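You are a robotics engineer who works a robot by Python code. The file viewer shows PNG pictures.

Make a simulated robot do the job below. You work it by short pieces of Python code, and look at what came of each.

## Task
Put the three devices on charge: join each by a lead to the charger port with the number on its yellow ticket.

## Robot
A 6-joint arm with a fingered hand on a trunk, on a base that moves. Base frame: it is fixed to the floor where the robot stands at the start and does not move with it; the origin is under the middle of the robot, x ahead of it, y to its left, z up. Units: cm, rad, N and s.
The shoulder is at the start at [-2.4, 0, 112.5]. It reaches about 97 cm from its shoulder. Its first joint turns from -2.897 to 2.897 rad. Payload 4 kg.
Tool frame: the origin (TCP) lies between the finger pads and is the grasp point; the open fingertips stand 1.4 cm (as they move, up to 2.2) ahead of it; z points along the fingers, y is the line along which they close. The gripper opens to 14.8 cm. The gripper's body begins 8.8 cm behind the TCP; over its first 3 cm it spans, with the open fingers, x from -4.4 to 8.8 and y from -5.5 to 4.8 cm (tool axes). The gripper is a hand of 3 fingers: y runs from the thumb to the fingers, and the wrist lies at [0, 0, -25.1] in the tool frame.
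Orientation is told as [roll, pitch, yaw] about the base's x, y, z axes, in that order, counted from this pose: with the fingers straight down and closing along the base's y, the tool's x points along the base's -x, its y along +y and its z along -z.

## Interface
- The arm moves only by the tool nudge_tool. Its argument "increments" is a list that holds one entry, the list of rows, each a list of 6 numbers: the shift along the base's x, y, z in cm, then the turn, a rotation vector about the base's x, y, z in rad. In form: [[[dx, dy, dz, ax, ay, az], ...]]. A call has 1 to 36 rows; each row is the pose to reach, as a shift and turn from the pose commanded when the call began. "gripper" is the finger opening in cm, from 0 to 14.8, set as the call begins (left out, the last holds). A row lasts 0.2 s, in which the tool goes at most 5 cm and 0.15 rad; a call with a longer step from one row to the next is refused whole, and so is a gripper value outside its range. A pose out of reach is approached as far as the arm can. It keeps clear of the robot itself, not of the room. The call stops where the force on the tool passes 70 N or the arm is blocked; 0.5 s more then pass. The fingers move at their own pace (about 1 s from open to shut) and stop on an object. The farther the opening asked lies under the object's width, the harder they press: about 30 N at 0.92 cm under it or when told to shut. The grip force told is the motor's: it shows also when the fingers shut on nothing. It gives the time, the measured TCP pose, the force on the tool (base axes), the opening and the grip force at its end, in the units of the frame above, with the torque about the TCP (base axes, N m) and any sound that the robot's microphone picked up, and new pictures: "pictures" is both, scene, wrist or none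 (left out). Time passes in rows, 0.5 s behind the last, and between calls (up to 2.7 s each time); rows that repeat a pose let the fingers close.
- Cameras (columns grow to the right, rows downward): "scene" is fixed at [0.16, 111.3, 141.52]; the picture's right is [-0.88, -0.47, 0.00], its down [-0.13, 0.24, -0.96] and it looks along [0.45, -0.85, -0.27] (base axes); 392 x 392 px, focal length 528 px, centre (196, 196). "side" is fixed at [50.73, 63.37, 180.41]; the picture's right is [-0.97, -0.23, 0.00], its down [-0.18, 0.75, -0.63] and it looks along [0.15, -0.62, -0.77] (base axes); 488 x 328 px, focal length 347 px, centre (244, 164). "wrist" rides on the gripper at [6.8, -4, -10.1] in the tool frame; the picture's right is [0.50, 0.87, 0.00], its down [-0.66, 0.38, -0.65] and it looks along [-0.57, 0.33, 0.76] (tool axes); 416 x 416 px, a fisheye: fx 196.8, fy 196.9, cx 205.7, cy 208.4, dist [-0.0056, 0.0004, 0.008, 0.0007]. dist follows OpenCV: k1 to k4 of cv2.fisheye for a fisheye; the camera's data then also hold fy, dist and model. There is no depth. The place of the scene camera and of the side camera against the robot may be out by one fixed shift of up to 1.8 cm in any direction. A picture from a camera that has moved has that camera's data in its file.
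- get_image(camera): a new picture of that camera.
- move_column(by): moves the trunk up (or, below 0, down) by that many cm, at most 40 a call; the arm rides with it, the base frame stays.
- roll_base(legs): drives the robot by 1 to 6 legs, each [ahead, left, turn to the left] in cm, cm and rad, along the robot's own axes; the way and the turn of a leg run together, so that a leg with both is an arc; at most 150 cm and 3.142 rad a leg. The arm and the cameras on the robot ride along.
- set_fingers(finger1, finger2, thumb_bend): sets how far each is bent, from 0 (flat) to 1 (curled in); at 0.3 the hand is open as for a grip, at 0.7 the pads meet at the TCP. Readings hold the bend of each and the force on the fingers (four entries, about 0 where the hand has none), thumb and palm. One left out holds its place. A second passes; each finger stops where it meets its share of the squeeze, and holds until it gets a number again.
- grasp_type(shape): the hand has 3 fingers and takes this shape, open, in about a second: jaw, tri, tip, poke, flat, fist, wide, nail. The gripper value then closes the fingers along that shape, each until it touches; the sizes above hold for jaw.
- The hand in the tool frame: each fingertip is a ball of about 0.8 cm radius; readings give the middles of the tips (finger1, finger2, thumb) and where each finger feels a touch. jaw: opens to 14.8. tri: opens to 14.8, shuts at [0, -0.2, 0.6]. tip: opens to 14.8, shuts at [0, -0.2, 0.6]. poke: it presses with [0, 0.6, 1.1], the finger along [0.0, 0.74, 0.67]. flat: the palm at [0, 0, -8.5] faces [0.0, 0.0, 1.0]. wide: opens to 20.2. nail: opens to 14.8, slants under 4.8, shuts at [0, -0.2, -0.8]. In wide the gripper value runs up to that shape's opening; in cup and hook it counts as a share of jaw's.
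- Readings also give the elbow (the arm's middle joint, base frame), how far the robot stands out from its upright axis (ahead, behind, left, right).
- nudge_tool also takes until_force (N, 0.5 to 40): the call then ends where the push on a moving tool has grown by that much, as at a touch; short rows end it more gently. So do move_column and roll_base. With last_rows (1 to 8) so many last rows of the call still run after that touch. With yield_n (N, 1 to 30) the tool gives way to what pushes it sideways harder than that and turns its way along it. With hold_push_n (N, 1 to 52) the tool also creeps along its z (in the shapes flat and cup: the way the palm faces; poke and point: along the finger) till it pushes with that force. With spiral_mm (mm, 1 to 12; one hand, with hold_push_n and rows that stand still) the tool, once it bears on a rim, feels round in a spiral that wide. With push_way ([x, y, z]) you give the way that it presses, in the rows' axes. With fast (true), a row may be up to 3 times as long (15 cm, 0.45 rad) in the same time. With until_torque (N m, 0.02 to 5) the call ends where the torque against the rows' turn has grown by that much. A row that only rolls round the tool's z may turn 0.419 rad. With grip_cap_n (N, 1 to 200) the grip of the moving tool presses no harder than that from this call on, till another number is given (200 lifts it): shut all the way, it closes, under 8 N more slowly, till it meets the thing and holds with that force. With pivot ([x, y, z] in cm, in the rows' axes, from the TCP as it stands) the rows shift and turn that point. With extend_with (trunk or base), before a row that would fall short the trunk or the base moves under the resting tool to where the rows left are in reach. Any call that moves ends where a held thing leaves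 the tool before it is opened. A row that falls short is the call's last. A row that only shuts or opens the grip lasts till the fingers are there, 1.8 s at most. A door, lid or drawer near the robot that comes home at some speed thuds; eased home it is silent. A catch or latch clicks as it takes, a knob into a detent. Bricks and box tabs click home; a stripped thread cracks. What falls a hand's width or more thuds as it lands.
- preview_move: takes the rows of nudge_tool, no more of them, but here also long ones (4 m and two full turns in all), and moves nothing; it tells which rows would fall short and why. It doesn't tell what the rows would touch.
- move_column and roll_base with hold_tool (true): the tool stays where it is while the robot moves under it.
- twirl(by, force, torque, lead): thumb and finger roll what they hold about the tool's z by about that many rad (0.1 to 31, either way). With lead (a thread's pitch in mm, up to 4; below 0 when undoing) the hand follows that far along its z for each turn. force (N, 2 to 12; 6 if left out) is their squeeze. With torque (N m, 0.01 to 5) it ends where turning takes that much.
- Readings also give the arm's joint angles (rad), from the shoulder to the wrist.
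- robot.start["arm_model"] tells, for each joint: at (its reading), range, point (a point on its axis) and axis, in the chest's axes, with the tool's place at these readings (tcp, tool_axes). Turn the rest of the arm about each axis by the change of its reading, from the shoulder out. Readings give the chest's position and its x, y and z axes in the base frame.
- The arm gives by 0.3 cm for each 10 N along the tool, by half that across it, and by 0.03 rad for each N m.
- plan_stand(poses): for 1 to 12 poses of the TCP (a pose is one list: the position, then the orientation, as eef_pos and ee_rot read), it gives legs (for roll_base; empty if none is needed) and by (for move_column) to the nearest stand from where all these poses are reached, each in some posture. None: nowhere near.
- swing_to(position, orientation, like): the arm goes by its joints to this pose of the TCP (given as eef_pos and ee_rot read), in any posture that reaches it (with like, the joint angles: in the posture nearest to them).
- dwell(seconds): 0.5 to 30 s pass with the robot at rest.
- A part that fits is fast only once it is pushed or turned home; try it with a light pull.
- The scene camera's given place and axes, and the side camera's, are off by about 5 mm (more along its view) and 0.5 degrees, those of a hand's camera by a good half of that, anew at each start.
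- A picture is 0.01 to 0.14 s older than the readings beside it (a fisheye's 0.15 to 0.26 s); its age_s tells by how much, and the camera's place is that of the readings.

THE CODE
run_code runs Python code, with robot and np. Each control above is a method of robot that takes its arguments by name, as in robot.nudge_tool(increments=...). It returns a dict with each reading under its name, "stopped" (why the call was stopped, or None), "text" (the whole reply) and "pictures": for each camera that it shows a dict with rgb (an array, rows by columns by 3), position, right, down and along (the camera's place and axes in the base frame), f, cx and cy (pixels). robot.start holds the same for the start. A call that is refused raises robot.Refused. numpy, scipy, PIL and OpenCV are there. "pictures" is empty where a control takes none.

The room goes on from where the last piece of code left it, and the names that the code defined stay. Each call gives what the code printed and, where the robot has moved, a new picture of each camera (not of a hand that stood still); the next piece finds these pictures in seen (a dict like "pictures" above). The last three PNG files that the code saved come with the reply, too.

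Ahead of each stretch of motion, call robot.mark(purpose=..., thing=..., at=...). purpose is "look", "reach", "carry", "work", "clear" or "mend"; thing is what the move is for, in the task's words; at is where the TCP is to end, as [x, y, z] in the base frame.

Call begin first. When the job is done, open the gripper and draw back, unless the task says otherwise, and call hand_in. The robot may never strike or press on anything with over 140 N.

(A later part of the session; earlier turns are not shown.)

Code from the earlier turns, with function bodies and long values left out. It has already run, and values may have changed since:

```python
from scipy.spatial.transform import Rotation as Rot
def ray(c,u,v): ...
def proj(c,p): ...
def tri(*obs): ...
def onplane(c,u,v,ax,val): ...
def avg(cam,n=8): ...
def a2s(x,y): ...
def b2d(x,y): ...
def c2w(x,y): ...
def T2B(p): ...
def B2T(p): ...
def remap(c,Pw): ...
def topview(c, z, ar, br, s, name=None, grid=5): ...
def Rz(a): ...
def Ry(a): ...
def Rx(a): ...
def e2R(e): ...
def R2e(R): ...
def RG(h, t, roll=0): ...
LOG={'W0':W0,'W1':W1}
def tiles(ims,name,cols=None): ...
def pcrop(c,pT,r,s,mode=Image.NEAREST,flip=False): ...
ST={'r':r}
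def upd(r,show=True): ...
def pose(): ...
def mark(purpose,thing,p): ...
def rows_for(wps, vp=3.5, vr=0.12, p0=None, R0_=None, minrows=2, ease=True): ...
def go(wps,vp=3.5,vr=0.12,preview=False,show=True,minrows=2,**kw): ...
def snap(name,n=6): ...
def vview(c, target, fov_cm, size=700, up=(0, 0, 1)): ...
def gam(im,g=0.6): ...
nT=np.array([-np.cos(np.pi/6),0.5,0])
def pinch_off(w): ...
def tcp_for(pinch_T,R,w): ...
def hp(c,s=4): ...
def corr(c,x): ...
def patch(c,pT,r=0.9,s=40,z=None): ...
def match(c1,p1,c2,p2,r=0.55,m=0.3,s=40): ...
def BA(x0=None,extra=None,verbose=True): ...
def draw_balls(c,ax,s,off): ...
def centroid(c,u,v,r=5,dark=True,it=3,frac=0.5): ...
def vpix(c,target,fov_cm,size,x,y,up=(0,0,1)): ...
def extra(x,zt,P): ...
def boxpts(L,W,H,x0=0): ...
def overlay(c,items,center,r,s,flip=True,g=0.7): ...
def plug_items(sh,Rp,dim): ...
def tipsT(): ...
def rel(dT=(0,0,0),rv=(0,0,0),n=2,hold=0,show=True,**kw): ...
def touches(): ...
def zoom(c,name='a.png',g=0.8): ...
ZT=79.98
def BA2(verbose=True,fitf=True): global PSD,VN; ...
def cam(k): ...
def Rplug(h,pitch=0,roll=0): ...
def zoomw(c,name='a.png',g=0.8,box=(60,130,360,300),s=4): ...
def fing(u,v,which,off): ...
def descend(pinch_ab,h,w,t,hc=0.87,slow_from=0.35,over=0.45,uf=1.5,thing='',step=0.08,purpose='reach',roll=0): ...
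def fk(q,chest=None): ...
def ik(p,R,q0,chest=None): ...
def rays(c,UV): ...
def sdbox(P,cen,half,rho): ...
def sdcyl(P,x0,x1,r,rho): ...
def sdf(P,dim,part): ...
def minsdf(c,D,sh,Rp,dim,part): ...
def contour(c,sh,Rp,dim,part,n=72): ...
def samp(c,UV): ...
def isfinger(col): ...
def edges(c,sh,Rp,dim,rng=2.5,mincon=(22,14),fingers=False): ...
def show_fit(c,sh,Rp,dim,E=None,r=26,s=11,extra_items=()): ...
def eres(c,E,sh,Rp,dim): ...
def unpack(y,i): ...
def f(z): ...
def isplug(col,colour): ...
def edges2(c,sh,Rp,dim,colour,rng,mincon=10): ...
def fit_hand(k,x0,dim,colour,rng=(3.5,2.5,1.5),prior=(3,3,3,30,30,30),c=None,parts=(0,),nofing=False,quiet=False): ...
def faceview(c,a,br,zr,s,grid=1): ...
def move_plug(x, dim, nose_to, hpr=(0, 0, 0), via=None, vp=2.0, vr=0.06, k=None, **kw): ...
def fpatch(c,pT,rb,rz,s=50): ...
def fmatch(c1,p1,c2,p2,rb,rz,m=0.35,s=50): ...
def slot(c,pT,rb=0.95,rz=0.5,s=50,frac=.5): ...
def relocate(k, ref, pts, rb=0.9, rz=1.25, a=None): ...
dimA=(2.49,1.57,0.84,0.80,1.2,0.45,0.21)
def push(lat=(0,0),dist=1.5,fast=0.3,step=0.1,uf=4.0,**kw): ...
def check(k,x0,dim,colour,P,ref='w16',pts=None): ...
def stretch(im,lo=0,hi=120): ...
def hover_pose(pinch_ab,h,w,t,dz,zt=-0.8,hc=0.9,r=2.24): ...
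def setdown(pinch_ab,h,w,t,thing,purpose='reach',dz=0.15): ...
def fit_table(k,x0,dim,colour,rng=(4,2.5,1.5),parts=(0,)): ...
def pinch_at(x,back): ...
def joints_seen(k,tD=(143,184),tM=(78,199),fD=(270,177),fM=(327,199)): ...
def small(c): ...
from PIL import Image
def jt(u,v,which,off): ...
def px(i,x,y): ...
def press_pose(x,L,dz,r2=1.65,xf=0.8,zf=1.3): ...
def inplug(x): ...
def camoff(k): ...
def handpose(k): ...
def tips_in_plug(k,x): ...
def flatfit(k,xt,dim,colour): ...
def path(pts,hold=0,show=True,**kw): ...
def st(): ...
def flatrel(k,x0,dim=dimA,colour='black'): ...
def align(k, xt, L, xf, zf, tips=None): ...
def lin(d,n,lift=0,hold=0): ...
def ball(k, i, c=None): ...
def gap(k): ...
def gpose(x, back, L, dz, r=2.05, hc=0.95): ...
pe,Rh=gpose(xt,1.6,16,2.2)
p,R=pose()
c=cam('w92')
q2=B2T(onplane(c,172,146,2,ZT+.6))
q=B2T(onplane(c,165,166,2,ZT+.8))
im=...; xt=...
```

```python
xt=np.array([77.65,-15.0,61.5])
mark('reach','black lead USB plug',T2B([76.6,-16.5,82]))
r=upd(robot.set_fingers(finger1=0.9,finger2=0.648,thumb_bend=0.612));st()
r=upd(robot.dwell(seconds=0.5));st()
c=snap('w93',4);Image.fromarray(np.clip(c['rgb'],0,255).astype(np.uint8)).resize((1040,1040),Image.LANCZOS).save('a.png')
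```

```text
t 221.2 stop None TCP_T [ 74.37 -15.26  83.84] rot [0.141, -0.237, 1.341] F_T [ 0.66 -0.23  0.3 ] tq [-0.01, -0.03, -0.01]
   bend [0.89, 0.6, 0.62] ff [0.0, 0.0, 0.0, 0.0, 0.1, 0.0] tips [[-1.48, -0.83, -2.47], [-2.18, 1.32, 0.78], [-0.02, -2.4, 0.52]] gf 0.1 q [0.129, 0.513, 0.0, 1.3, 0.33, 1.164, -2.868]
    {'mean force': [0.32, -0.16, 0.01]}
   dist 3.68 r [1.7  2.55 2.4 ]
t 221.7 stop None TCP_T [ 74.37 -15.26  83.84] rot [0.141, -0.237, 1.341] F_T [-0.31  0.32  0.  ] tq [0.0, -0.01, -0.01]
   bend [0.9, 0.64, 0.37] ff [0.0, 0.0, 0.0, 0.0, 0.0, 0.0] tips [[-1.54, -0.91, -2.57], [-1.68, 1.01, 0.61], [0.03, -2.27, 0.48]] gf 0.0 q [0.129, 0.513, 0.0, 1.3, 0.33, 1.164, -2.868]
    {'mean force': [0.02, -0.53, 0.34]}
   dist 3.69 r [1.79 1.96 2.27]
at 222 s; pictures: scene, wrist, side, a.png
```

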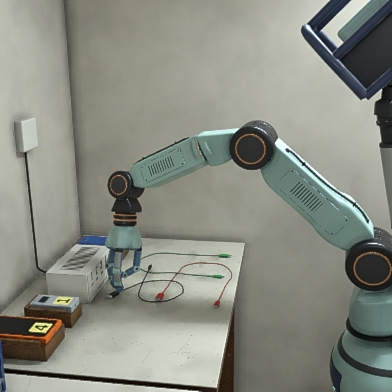

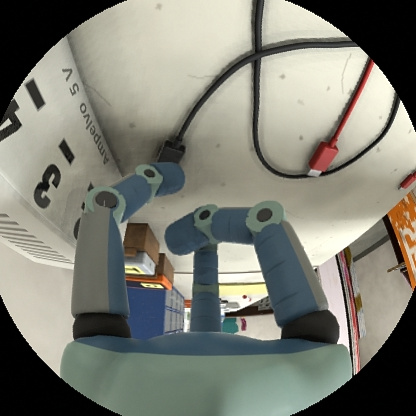

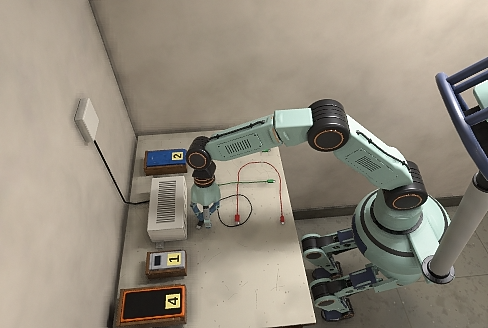

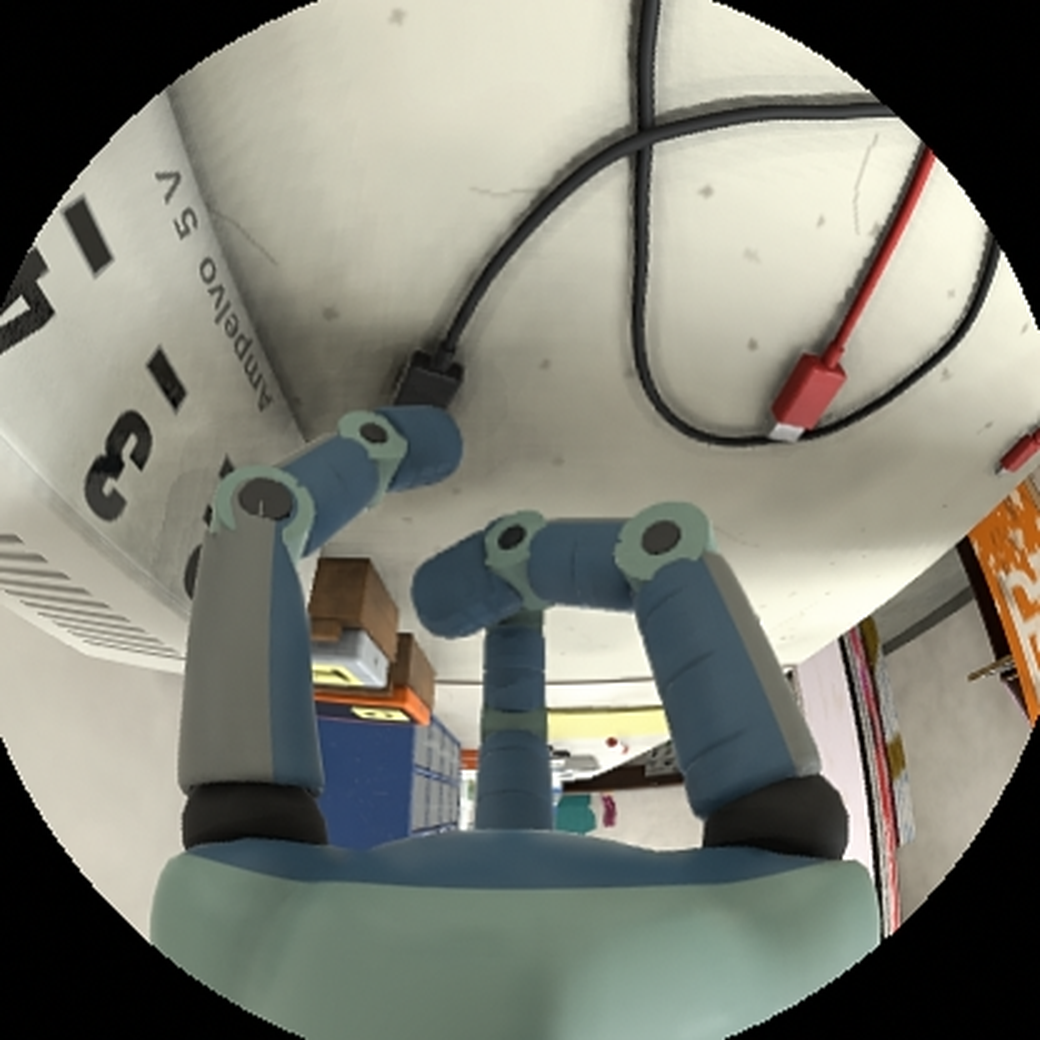

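```python
for nm,(m,d_),w in (('thumb w93',((106,199),(149.5,173)),'t'),('thumb w92',((102,199),(161,183)),'t'),('f1 w93',((264,214.5),(204.5,214.5)),'f')):
    M=jt(*m,w,1.1);Dd=jt(*d_,w,0.95);print(nm,M,Dd,np.linalg.norm(M-Dd))
c=snap('w94',2);print(np.abs(LOG['w94']['rgb'].astype(float)-LOG['w93']['rgb']).mean())
Image.fromarray(np.clip(c['rgb'],0,255).astype(np.uint8)).crop((60,130,340,340)).resize((1120,840),Image.LANCZOS).save('a.png')
print(ST['r']['text'])
```

```text
thumb w93 [ 5.24 -4.2 ] [ 3.99 -1.07] 3.3717767439795914
thumb w92 [ 5.39 -4.29] [ 3.23 -1.48] 3.548561322129929
f1 w93 [ 3.41 -4.06] [ 0.48 -2.36] 3.3825961486477585
0.9787640994822485
t: 221.7
eef_pos: [75.28, 9.85, 83.84]
ee_rot: [0.141, -0.237, 1.341]
contact_force: [-0.4, 0.2, 0.0]
mean force: [0.02, -0.53, 0.34]
wrist_torque: [0.0, -0.01, -0.01]
gripper_width: 2.23
gripper_force: 0.0
shape: fingers
bend: [0.9, 0.64, 0.37]
finger forces: [0.0, 0.0, 0.0, 0.0, 0.0, 0.0]
fingertips: [[-1.54, -0.91, -2.57], [-1.68, 1.01, 0.61], [0.03, -2.27, 0.48]]
joint angles: [0.129, 0.513, 0.0, 1.3, 0.33, 1.164, -2.868]
elbow: [45.45, -2.85, 120.01]
trunk travel left (down, up): [-9.7, 22.0]
robot x, y, heading: [21.29, -8.08, 0.327]
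stands out: [63.0, 31.7, 34.8, 26.0]
chest position: [15.5, -10.06, 95.21]
chest axes: [[0.9245, 0.3135, -0.2171], [-0.3211, 0.947, 0.0], [0.2056, 0.0697, 0.9762]]
at 222 s; pictures: a.png
```

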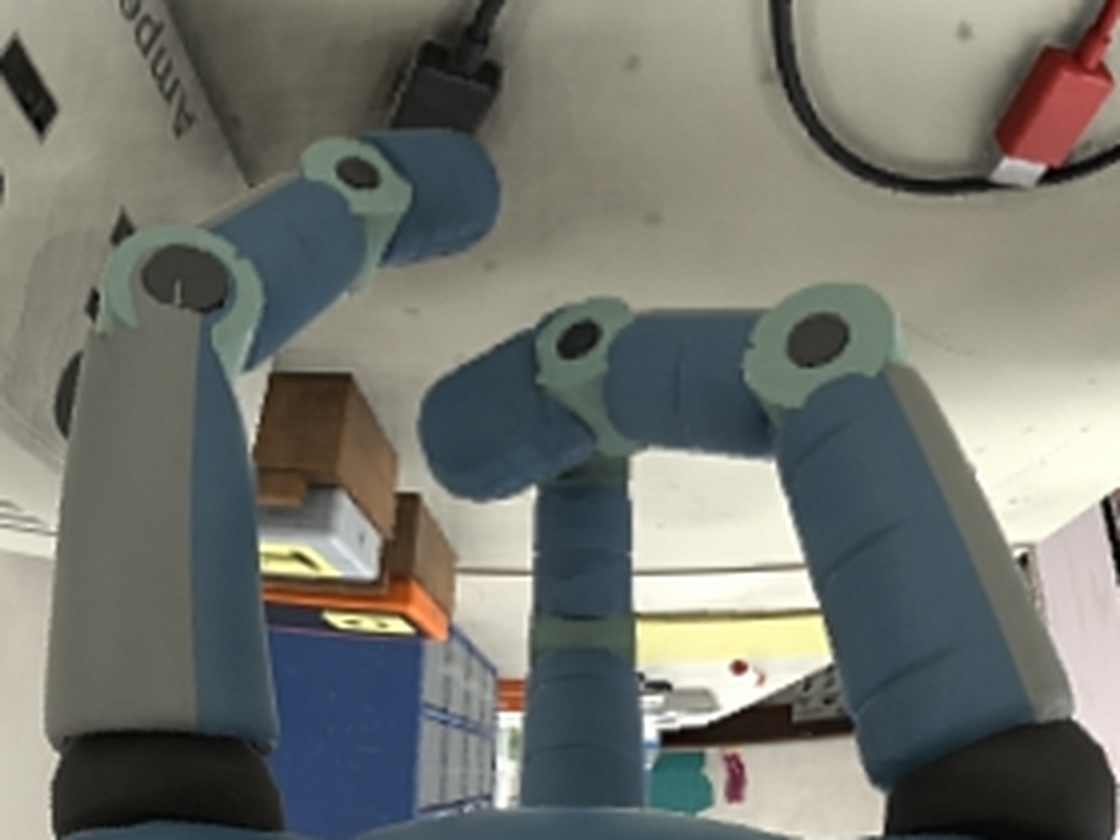

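```python
def rgrip(dim,theta=20,psi=10,rho=0.65):
    L_,W=dim[:2];t=np.radians(theta);ps=np.radians(psi)
    T=np.array([-L_-rho*np.sin(t),-W/2-rho*np.cos(t)]);F=np.array([-L_+W*np.tan(t),W/2+rho]);D=F-T
    Dt=D[0]*np.array([-np.cos(ps),-np.sin(ps)])+D[1]*np.array([-np.sin(ps),np.cos(ps)])
    r2=-Dt[0]/.866;rt=Dt[1]-r2/2;return T,F,r2,rt
def rpose(x,dim,L,dz,theta=20,psi=10,hc=0.97,ropen=2.3):
    T,F,r2,rt=rgrip(dim,theta,psi);Rp=Rplug(x[2]);ax=Rp@np.r_[F-T,0];ax/=np.linalg.norm(ax)
    R=Rot.from_rotvec(-ax*np.radians(L)).as_matrix()@RG(x[2]+30+psi,0)
    p=T2B([x[0],x[1],0])+Rp@np.r_[T,0]-R@np.array([0,-rt,.6]);p[2]=ZT+hc+dz-(R@np.array([0,-ropen,.6]))[2];return p,R
q0=ST['r']['joint angles']
for psi in (0,5,10):
    print(psi,rgrip(dimA,20,psi))
    pe,Rh=rpose(xt,dimA,22,0,psi=psi);print(B2T(pe),B2T(pe+Rh@[0,0,-25.1]),ik(pe,Rh,q0))
pe,Rh=rpose([81.66,-13.25,0],dimA,22,4.23-.42);print(ik(pe,Rh,[0,.3,0,1.6,0,.6,-1.9]))
```

```text
0 (array([-2.71, -1.4 ]), array([-1.92,  1.44]), np.float64(0.916566236673929), np.float64(2.372517085173876))
[ 75.37 -17.05  81.27] [ 68.82 -23.79 104.55] (array([ 0.17,  0.42,  0.  ,  1.58,  0.52,  0.77, -3.16]), np.float64(5.838454857124542e-06))
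5 (array([-2.71, -1.4 ]), array([-1.92,  1.44]), np.float64(1.1979750701210186), np.float64(2.151861065391338))
[ 75.49 -17.31  81.2 ] [ 68.94 -24.06 104.47] (array([ 0.18,  0.43,  0.  ,  1.57,  0.52,  0.77, -3.25]), np.float64(6.324020532326246e-06))
10 (array([-2.71, -1.4 ]), array([-1.92,  1.44]), np.float64(1.4702665899273624), np.float64(1.9148280835719351))
[ 75.65 -17.56  81.13] [ 69.1  -24.31 104.41] (array([ 0.18,  0.44,  0.  ,  1.56,  0.52,  0.78, -3.34]), np.float64(6.811189653171733e-06))
(array([-0.09,  0.38,  0.  ,  1.54, -0.25,  0.66, -1.49]), np.float64(5.182312093791993e-06))
at 222 s; pictures: none, as the robot has not moved
```

```python
r=upd(robot.set_fingers(finger1=0.625,finger2=0.08,thumb_bend=0.625));st()
pe,Rh=gpose(xt,1.6,16,1.1);p,R=pose()
print(B2T(pe+Rh@np.array([-9.2,5.3,-.9])))
mark('reach','black lead USB plug',pe-[0,0,1.1])
r=go([(pe+[0,0,.9],Rh),(pe,Rh)],vp=1.0,vr=0.11,until_force=6);st()
snap('w95',4);zoom(LOG['w95'],'b.png')
xt,t,im=flatrel('w95',xt);im.save('a.png')
```

```text
t 223.0 stop None TCP_T [ 74.37 -15.26  83.84] rot [0.141, -0.237, 1.341] F_T [0.93 0.84 0.1 ] tq [-0.05, 0.0, 0.06]
   bend [0.62, 0.22, 0.62] ff [0.0, 0.0, 0.1, 0.0, 0.0, 0.0] tips [[1.86, 1.11, 0.6], [-7.98, 4.57, 0.0], [0.03, -2.19, 0.58]] gf 0.1 q [0.129, 0.513, 0.0, 1.3, 0.33, 1.164, -2.868]
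    {'mean force': [0.12, -0.13, 0.11]}
   dist 3.77 r [2.17 9.2  2.19]
[81.93 -7.13 86.68]
t 225.3 stop None TCP_T [ 77.19 -16.02  82.93] rot [0.147, -0.246, 0.864] F_T [-0.13 -0.38 -0.5 ] tq [0.01, 0.01, 0.01]
   bend [0.62, 0.08, 0.62] ff [0.0, 0.0, 0.0, 0.0, 0.0, 0.1] tips [[1.98, 1.09, 0.54], [-9.18, 5.23, -0.79], [0.03, -2.19, 0.58]] gf 0.1 q [0.131, 0.515, 0.0, 1.33, 0.351, 1.007, -2.431]
    {"joints allow a turn about the tool's z of": [5.411, -0.524]}
   dist 3.82 r [ 2.26 10.57  2.19]
w95 shoulder,heading [ 77.56 -14.92  62.48] rms 1.44 65
   f2 [ 8.81 -0.34  6.83] f1 [-2.04  1.84  2.24] th [-2.04 -1.98  2.21]
at 225 s; pictures: scene, wrist, side, b.png, a.png
```

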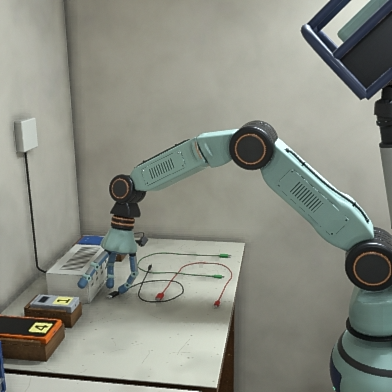

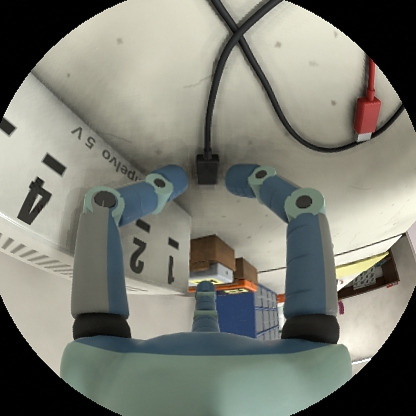

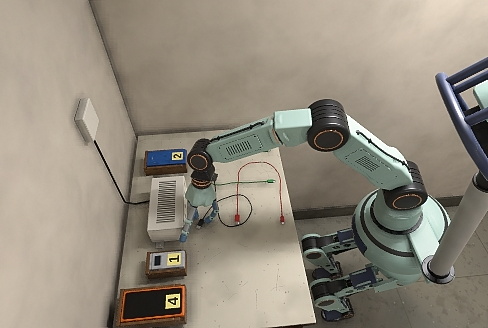

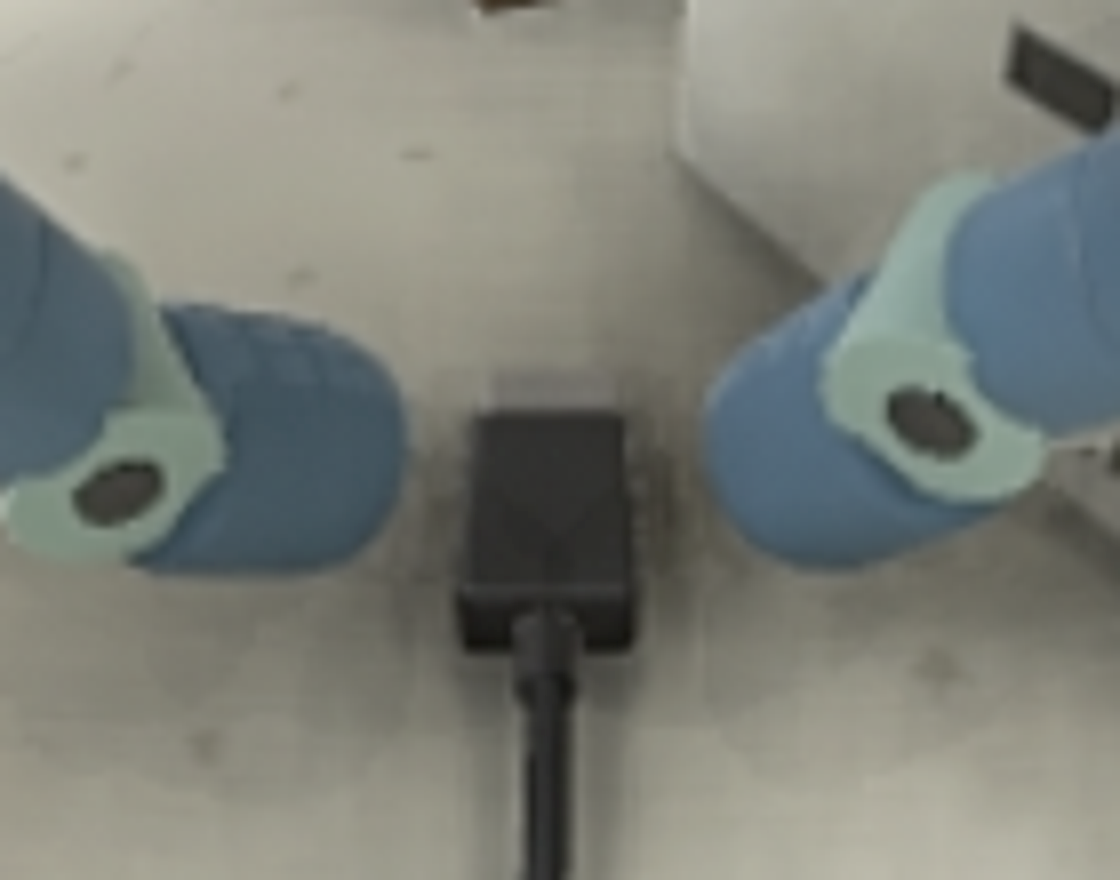

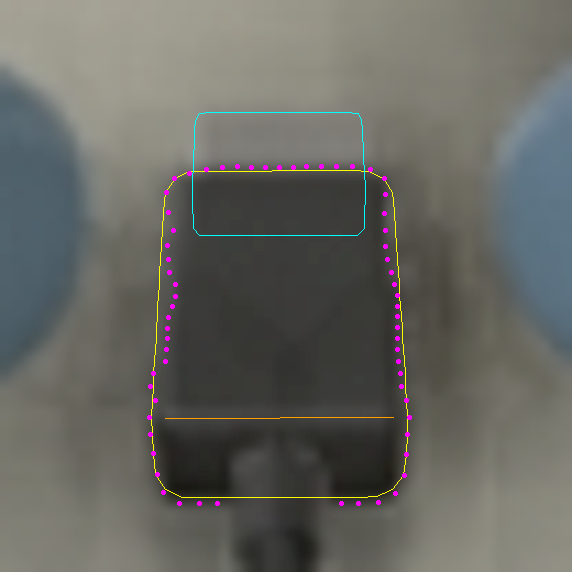

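```python
h=np.radians(62);u=np.array([np.cos(h),np.sin(h),0]);v=np.array([-np.sin(h),np.cos(h),0])
b=0.15*u+0.06*v
r=path([b*.5+[0,0,-.35],b+[0,0,-.75],b+[0,0,-1.0]],show=False);print(r['stopped'])
r=rel((0,0,0),n=5,hold_push_n=1.5,push_way=[0,0,-1],grip_cap_n=11);st();print(tipsT(),touches())
snap('w96',3);zoom(LOG['w96'],'b.png')
```

```text
None
t 227.6 stop None TCP_T [ 77.26 -15.79  81.92] rot [0.145, -0.247, 0.866] F_T [-0.25  0.51  1.8 ] tq [0.0, -0.06, -0.01]
   bend [0.62, 0.08, 0.62] ff [0.0, 0.0, 0.1, 0.0, 2.7, 0.1] tips [[1.98, 1.09, 0.54], [-9.18, 5.23, -0.79], [0.0, -2.31, 0.57]] gf 1.8 q [0.127, 0.525, 0.0, 1.342, 0.354, 0.983, -2.436]
    {'mean force': [-0.1, 0.06, 1.47], 'touch': [None, None, [0.56, -2.4, 1.52]], "joints allow a turn about the tool's z of": [5.411, -0.524]}
   dist 3.93 r [ 2.26 10.57  2.31] n2 [ 0.56 -0.09  0.95]
[[ 75.1  -15.72  81.07]
 [ 82.02  -7.1   85.66]
 [ 78.57 -17.58  81.05]] [None, None, [78.28, -17.69, 79.99]]
at 228 s; pictures: scene, wrist, side, b.png
```

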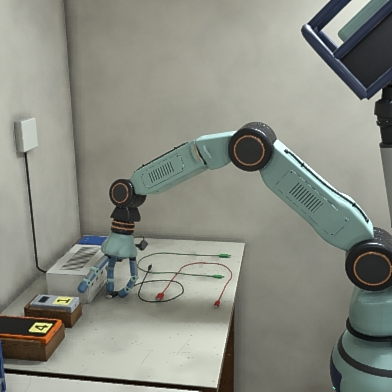

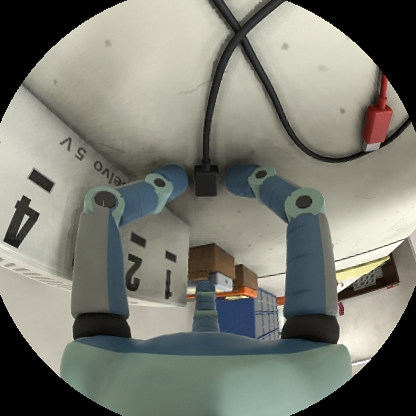

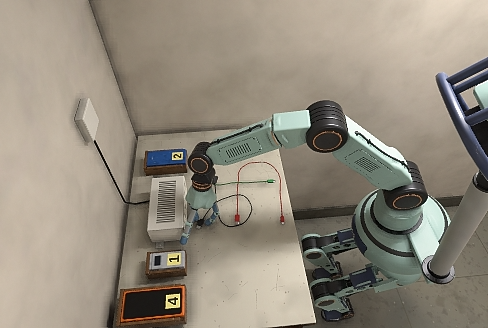

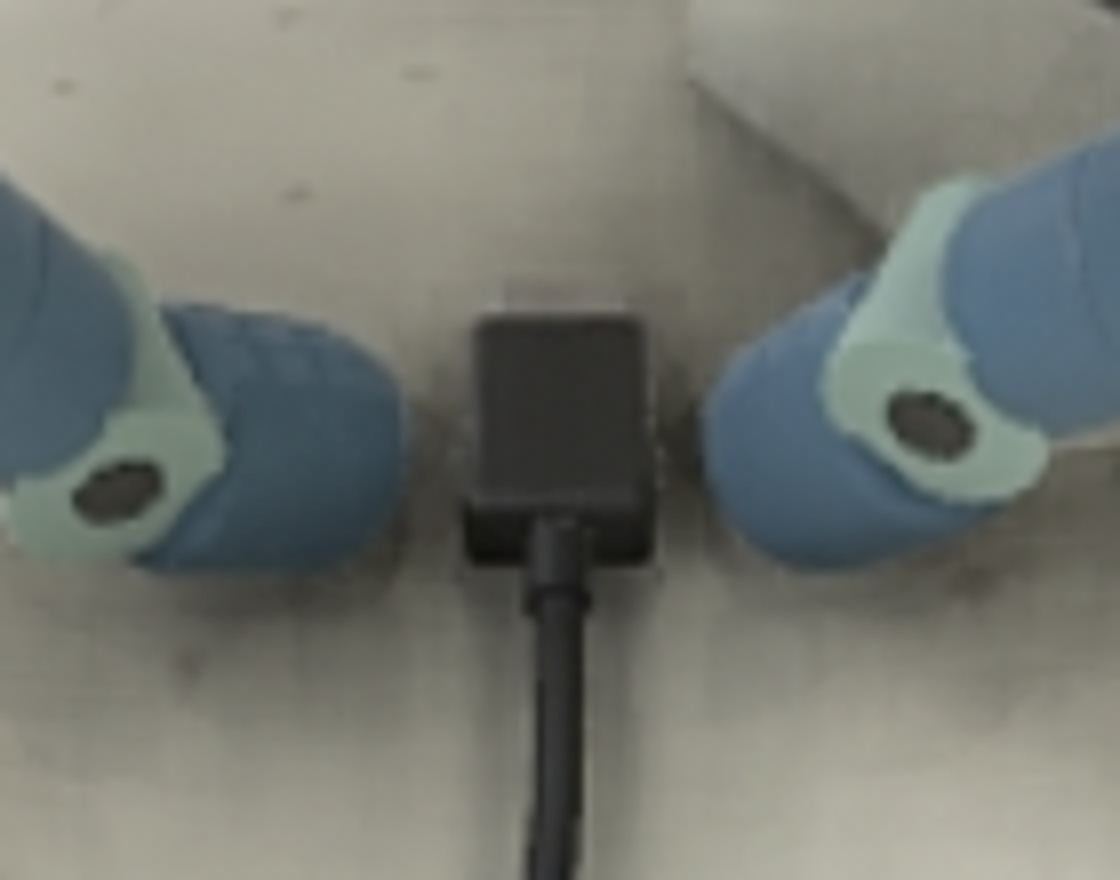

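```python
r=upd(robot.set_fingers(finger1=0.69,thumb_bend=0.69));st()
snap('w97',3);zoom(LOG['w97'],'b.png')
if min(r['finger forces'][0],r['finger forces'][4])>2.5:
    mark('carry','black lead USB plug to charger port 1',pose()[0]+[0,0,.5])
    r=rel((0,0,0.5),n=3,hold=1);st()
    snap('w98',3);zoom(LOG['w98'],'c.png')
```

```text
t 228.9 stop None TCP_T [ 77.27 -15.81  81.96] rot [0.142, -0.247, 0.865] F_T [-0.23 -0.66  3.2 ] tq [-0.03, -0.03, -0.03]
   bend [0.66, 0.08, 0.65] ff [1.8, 0.0, 0.1, 0.0, 3.8, 0.1] tips [[1.19, 0.71, 0.82], [-9.18, 5.23, -0.79], [0.02, -1.96, 0.67]] gf 3.0 q [0.126, 0.524, 0.0, 1.344, 0.353, 0.979, -2.435]
    {'mean force': [0.48, -0.46, 2.49], 'touch': [[1.12, 0.24, 1.06], None, [0.49, -1.85, 1.36]]}
   dist 2.92 r [ 1.39 10.57  1.96] n0 [-0.07 -0.47  0.24] n2 [0.47 0.11 0.69]
at 229 s; pictures: scene, wrist, side, b.png
```

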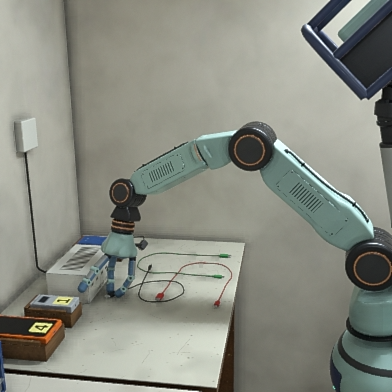

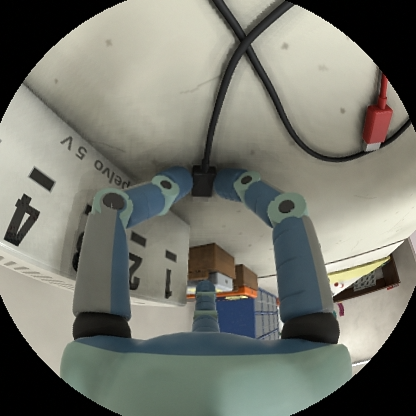

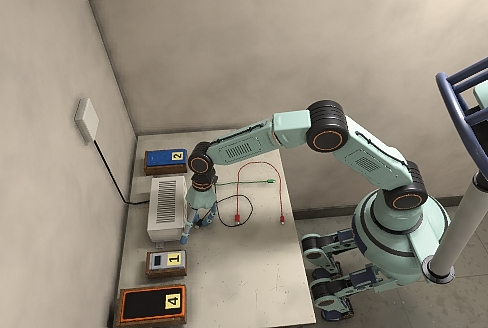

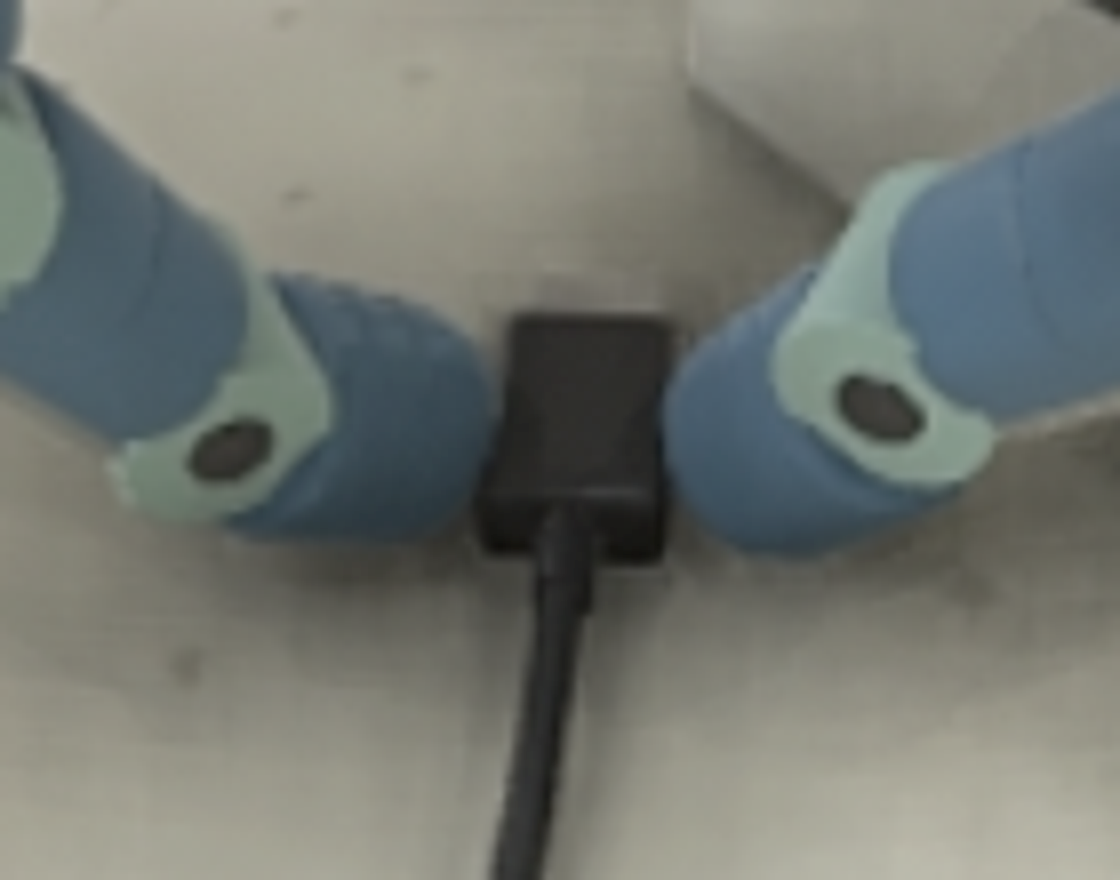

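```python
r=rel((0,0,0.3),n=2);st()
r=upd(robot.set_fingers(finger1=0.695,thumb_bend=0.68));st()
snap('w98',3);zoom(LOG['w98'],'b.png')
```

```text
t 229.9 stop None TCP_T [ 77.45 -15.72  82.15] rot [0.144, -0.247, 0.865] F_T [0.48 0.15 0.5 ] tq [0.0, 0.01, 0.03]
   bend [0.69, 0.08, 0.65] ff [3.5, 0.0, 0.1, 0.1, 3.2, 0.1] tips [[1.08, 0.41, 0.59], [-9.18, 5.23, -0.79], [-0.02, -2.16, 0.77]] gf 3.1 q [0.126, 0.522, 0.0, 1.34, 0.353, 0.986, -2.433]
    {'touch': [[0.81, -0.19, 0.87], None, [0.23, -1.65, 1.12]], "joints allow a turn about the tool's z of": [5.411, -0.524]}
   dist 2.80 r [ 1.16 10.57  2.16] n0 [-0.27 -0.6   0.28] n2 [0.25 0.51 0.35]
t 231.2 stop None TCP_T [ 77.25 -15.62  82.26] rot [0.145, -0.246, 0.867] F_T [-0.87  1.46  2.9 ] tq [-0.01, 0.01, 0.0]
   bend [0.68, 0.08, 0.67] ff [2.1, 0.0, 0.1, 0.0, 1.5, 0.0] tips [[1.01, 0.62, 0.59], [-9.18, 5.23, -0.79], [0.01, -1.4, 0.64]] gf 1.8 q [0.126, 0.52, 0.0, 1.339, 0.353, 0.986, -2.433]
    {'mean force': [-0.18, -0.03, 1.64], 'touch': [[0.93, 0.0, 0.76], None, [0.17, -1.13, 1.2]]}
   dist 2.25 r [ 1.19 10.57  1.4 ] n0 [-0.08 -0.62  0.17] n2 [0.16 0.27 0.56]
at 231 s; pictures: scene, wrist, side, b.png
```

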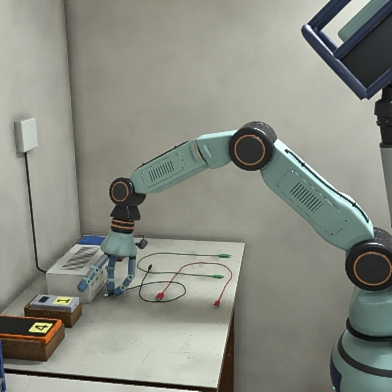

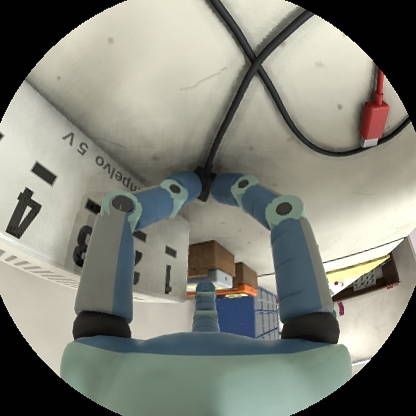

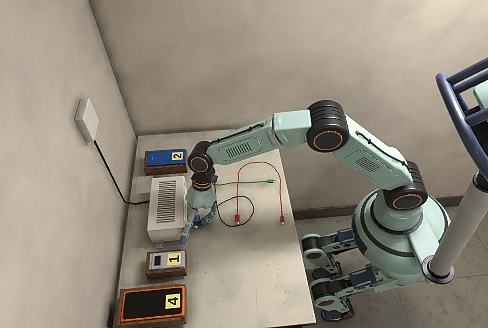

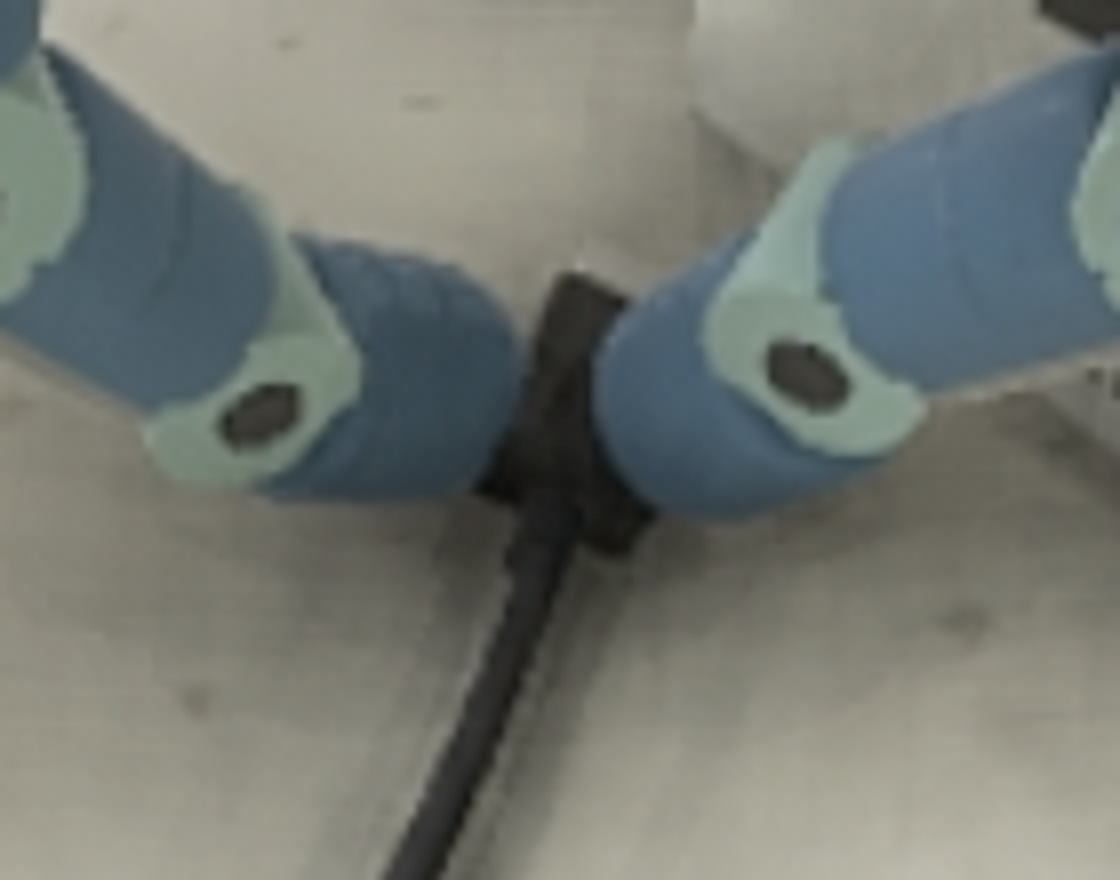

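```python
mark('mend','black lead USB plug: let it lie flat',pose()[0]+[0,0,.8])
r=upd(robot.set_fingers(finger1=0.625,thumb_bend=0.625));st()
r=rel((0,0,0.9),n=3,grip_cap_n=200);st()
snap('w99',4);zoom(LOG['w99'],'b.png')
c=cam('w99')
for hh in (50,):
    xt,t,im=flatrel('w99',[77.8,-15.0,hh]);im.save('a.png')
```

```text
t 232.4 stop None TCP_T [ 77.33 -15.7   82.16] rot [0.145, -0.246, 0.867] F_T [-0.41  0.35 -0.3 ] tq [-0.01, 0.03, 0.02]
   bend [0.62, 0.08, 0.61] ff [0.1, 0.0, 0.1, 0.0, 0.1, 0.1] tips [[1.89, 1.14, 0.64], [-9.18, 5.23, -0.79], [-0.03, -2.29, 0.62]] gf 0.1 q [0.127, 0.522, 0.0, 1.34, 0.353, 0.986, -2.433]
    {'mean force': [-0.29, 0.42, 0.97]}
   dist 3.93 r [ 2.21 10.57  2.29]
t 233.3 stop None TCP_T [ 77.33 -15.79  83.01] rot [0.144, -0.247, 0.865] F_T [-0.18  1.01  0.7 ] tq [-0.01, -0.02, -0.04]
   bend [0.62, 0.08, 0.62] ff [0.1, 0.0, 0.0, 0.0, 0.0, 0.1] tips [[1.89, 1.14, 0.64], [-9.18, 5.23, -0.79], [-0.03, -2.29, 0.62]] gf 0.0 q [0.127, 0.513, 0.0, 1.33, 0.347, 1.004, -2.426]
    {"joints allow a turn about the tool's z of": [5.411, -0.524]}
   dist 3.93 r [ 2.21 10.57  2.29]
w99 shoulder,heading [ 77.89 -15.02  52.35] rms 1.42 45
   f2 [8.77 1.63 6.8 ] f1 [-2.17  1.88  2.15] th [-1.6  -2.01  2.17]
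at 233 s; pictures: scene, wrist, side, b.png, a.png
```

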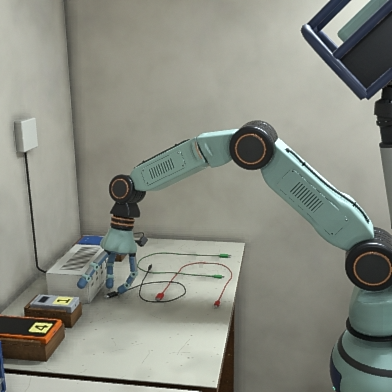

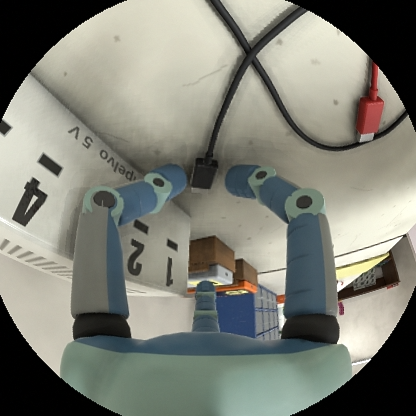

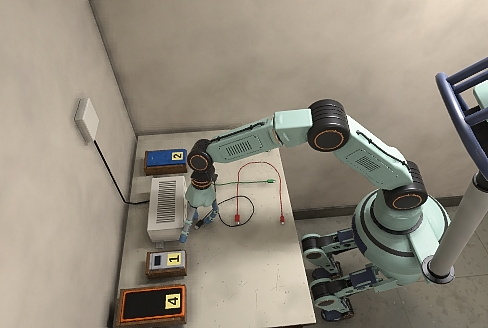

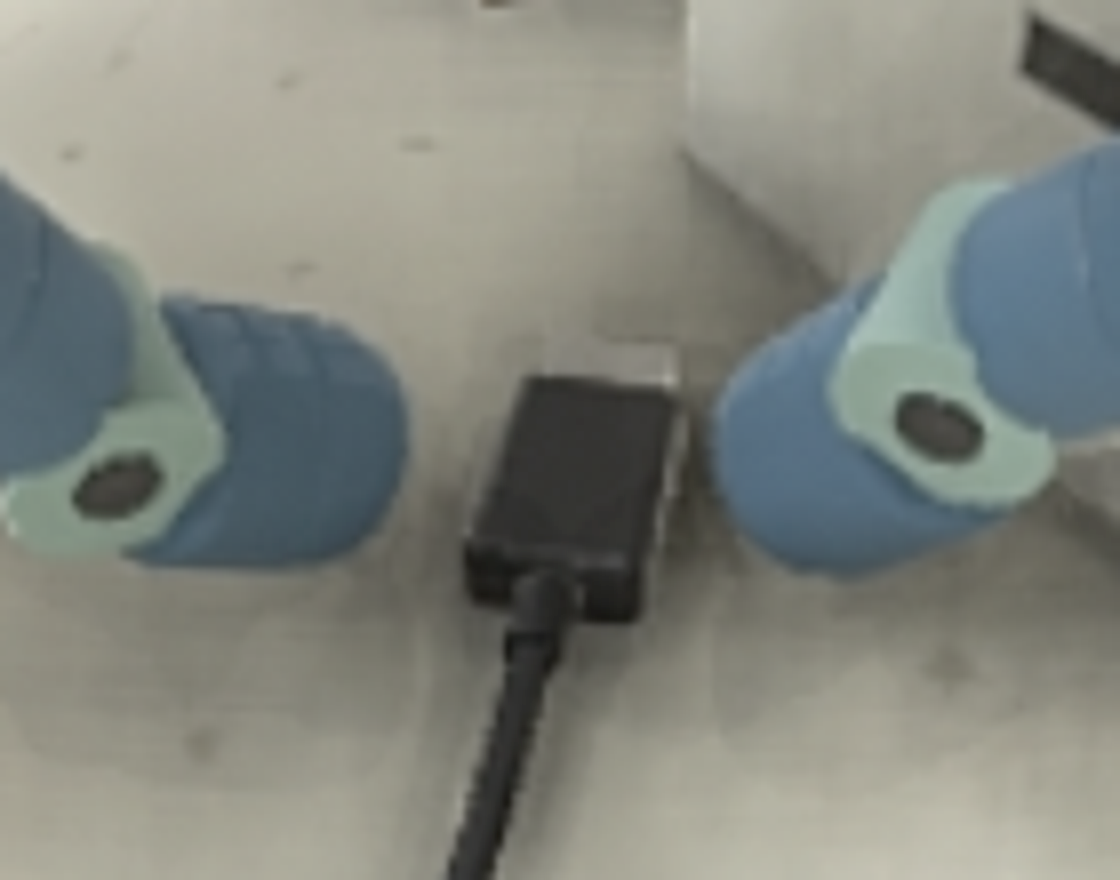

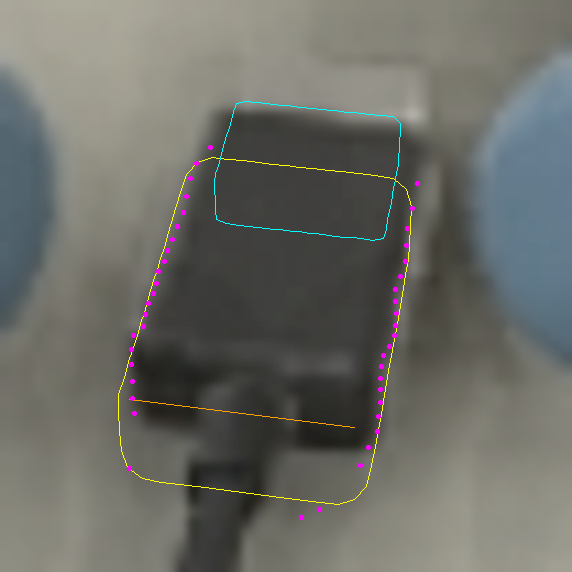

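```python
xt,t,im=flatrel('w99',[78.25,-14.6,51])
mark('reach','black lead USB plug',T2B([77.7,-15.2,81.8]))
r=upd(robot.set_fingers(finger1=0.632,finger2=0.688,thumb_bend=0.632),False);st()
tp=np.array([[1.8,1.04,.6],list(nT[:2]*1.03)+[.58],[0,-2.05,.6]])
d=align('w99',xt,11,0.55,2.15,tips=tp);print(B2T(d[:3]),np.degrees(B2T(d[3:])))
r=upd(robot.nudge_tool(increments=[lin(d,5,0.3)],until_force=5));st()
snap('w100',4);zoom(LOG['w100'],'b.png');print('r2 seen',gap('w100'))
xt,t,im=flatrel('w100',xt);im.save('a.png')
```

```text
w99 shoulder,heading [ 78.23 -14.6   51.64] rms 1.23 64
   f2 [8.21 1.75 6.8 ] f1 [-2.73  1.86  2.15] th [-2.11 -2.02  2.17]
   dist 3.65 r [2.07 3.53 2.11]
[ 0.7   0.72 -0.55] [-4.36  3.09 -9.83]
t 236.1 stop None TCP_T [ 77.99 -15.07  82.44] rot [0.101, -0.162, 0.708] F_T [ 0.38  0.19 -0.1 ] tq [-0.03, 0.01, -0.01]
   bend [0.63, 0.68, 0.63] ff [0.0, 0.0, 0.0, 0.1, 0.0, 0.0] tips [[1.78, 1.06, 0.57], [-1.13, 0.58, 0.55], [-0.03, -2.11, 0.6]] gf 0.0 q [0.07, 0.538, 0.0, 1.281, 0.208, 1.011, -2.129]
    {"joints allow a turn about the tool's z of": [5.061, -0.873]}
   dist 3.65 r [2.07 1.27 2.11]
r2 seen 1.2196806853582554
w100 shoulder,heading [ 78.17 -14.9   50.15] rms 1.11 62
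   f2 [1.01 0.04 2.15] f1 [-1.28  1.85  1.7 ] th [-1.19 -1.8   1.65]
at 236 s; pictures: scene, wrist, side, b.png, a.png
```

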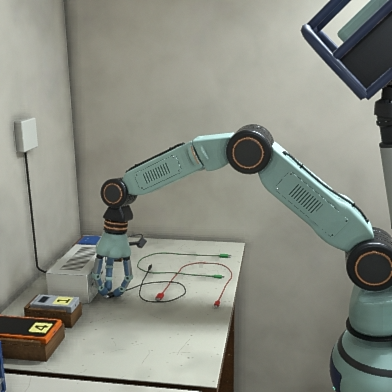

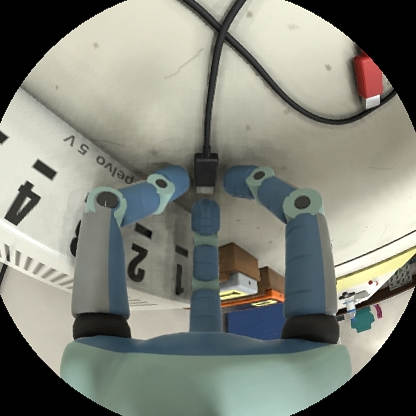

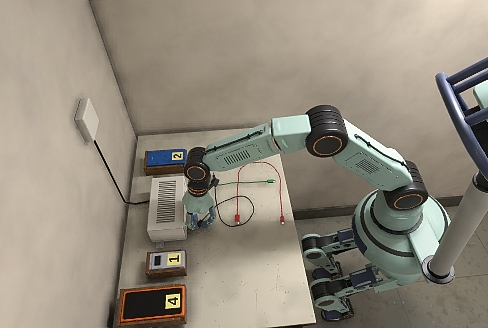

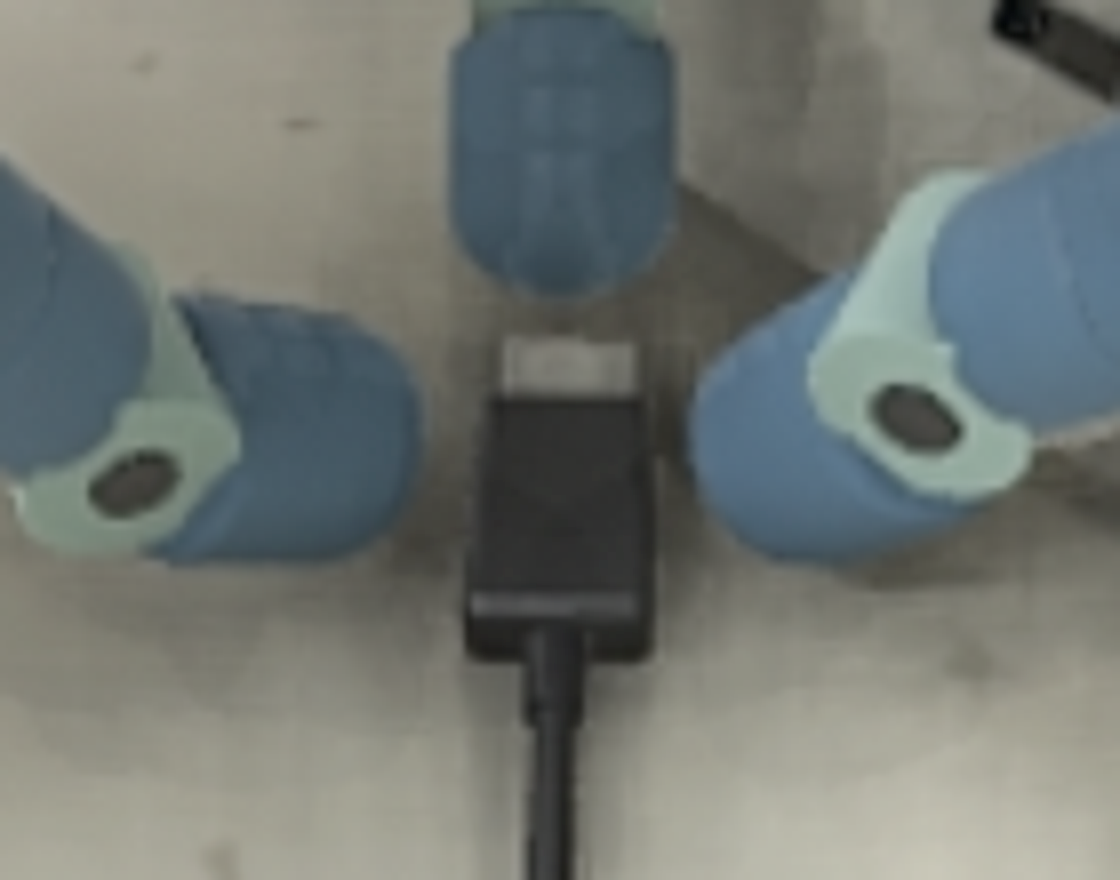

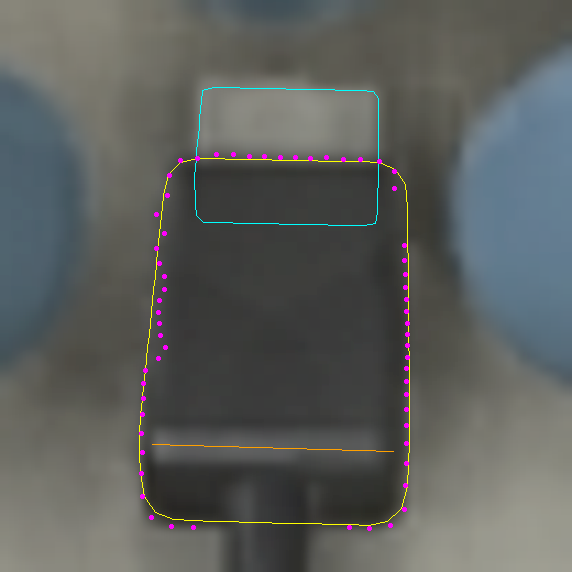

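```python
h=np.radians(50.5);u=np.array([np.cos(h),np.sin(h),0]);v=np.array([-np.sin(h),np.cos(h),0])
b=-0.36*u-0.03*v
r=path([[*(b*.6+[0,0,-.2]),0,0,-.008],[*(b+[0,0,-.45]),0,0,-.016]]);st()
snap('w101',4);zoom(LOG['w101'],'b.png');print('r2 seen',gap('w101'))
xt,t,im=flatrel('w101',xt);im.save('a.png')
```

```text
t 236.7 stop None TCP_T [ 77.82 -15.51  81.92] rot [0.099, -0.161, 0.69] F_T [0.25 0.12 0.8 ] tq [0.0, 0.01, 0.01]
   bend [0.63, 0.68, 0.63] ff [0.0, 0.0, 0.1, 0.1, 0.1, 0.1] tips [[1.78, 1.06, 0.57], [-1.13, 0.58, 0.55], [-0.03, -2.11, 0.6]] gf 0.1 q [0.077, 0.536, 0.0, 1.3, 0.211, 0.991, -2.121]
    {"joints allow a turn about the tool's z of": [5.061, -0.873]}
   dist 3.65 r [2.07 1.27 2.11]
r2 seen 1.242873373648525
w101 shoulder,heading [ 78.04 -14.91  49.09] rms 1.39 58
   f2 [0.81 0.01 1.74] f1 [-1.48  1.82  1.29] th [-1.38 -1.83  1.24]
at 237 s; pictures: scene, wrist, side, b.png, a.png
```

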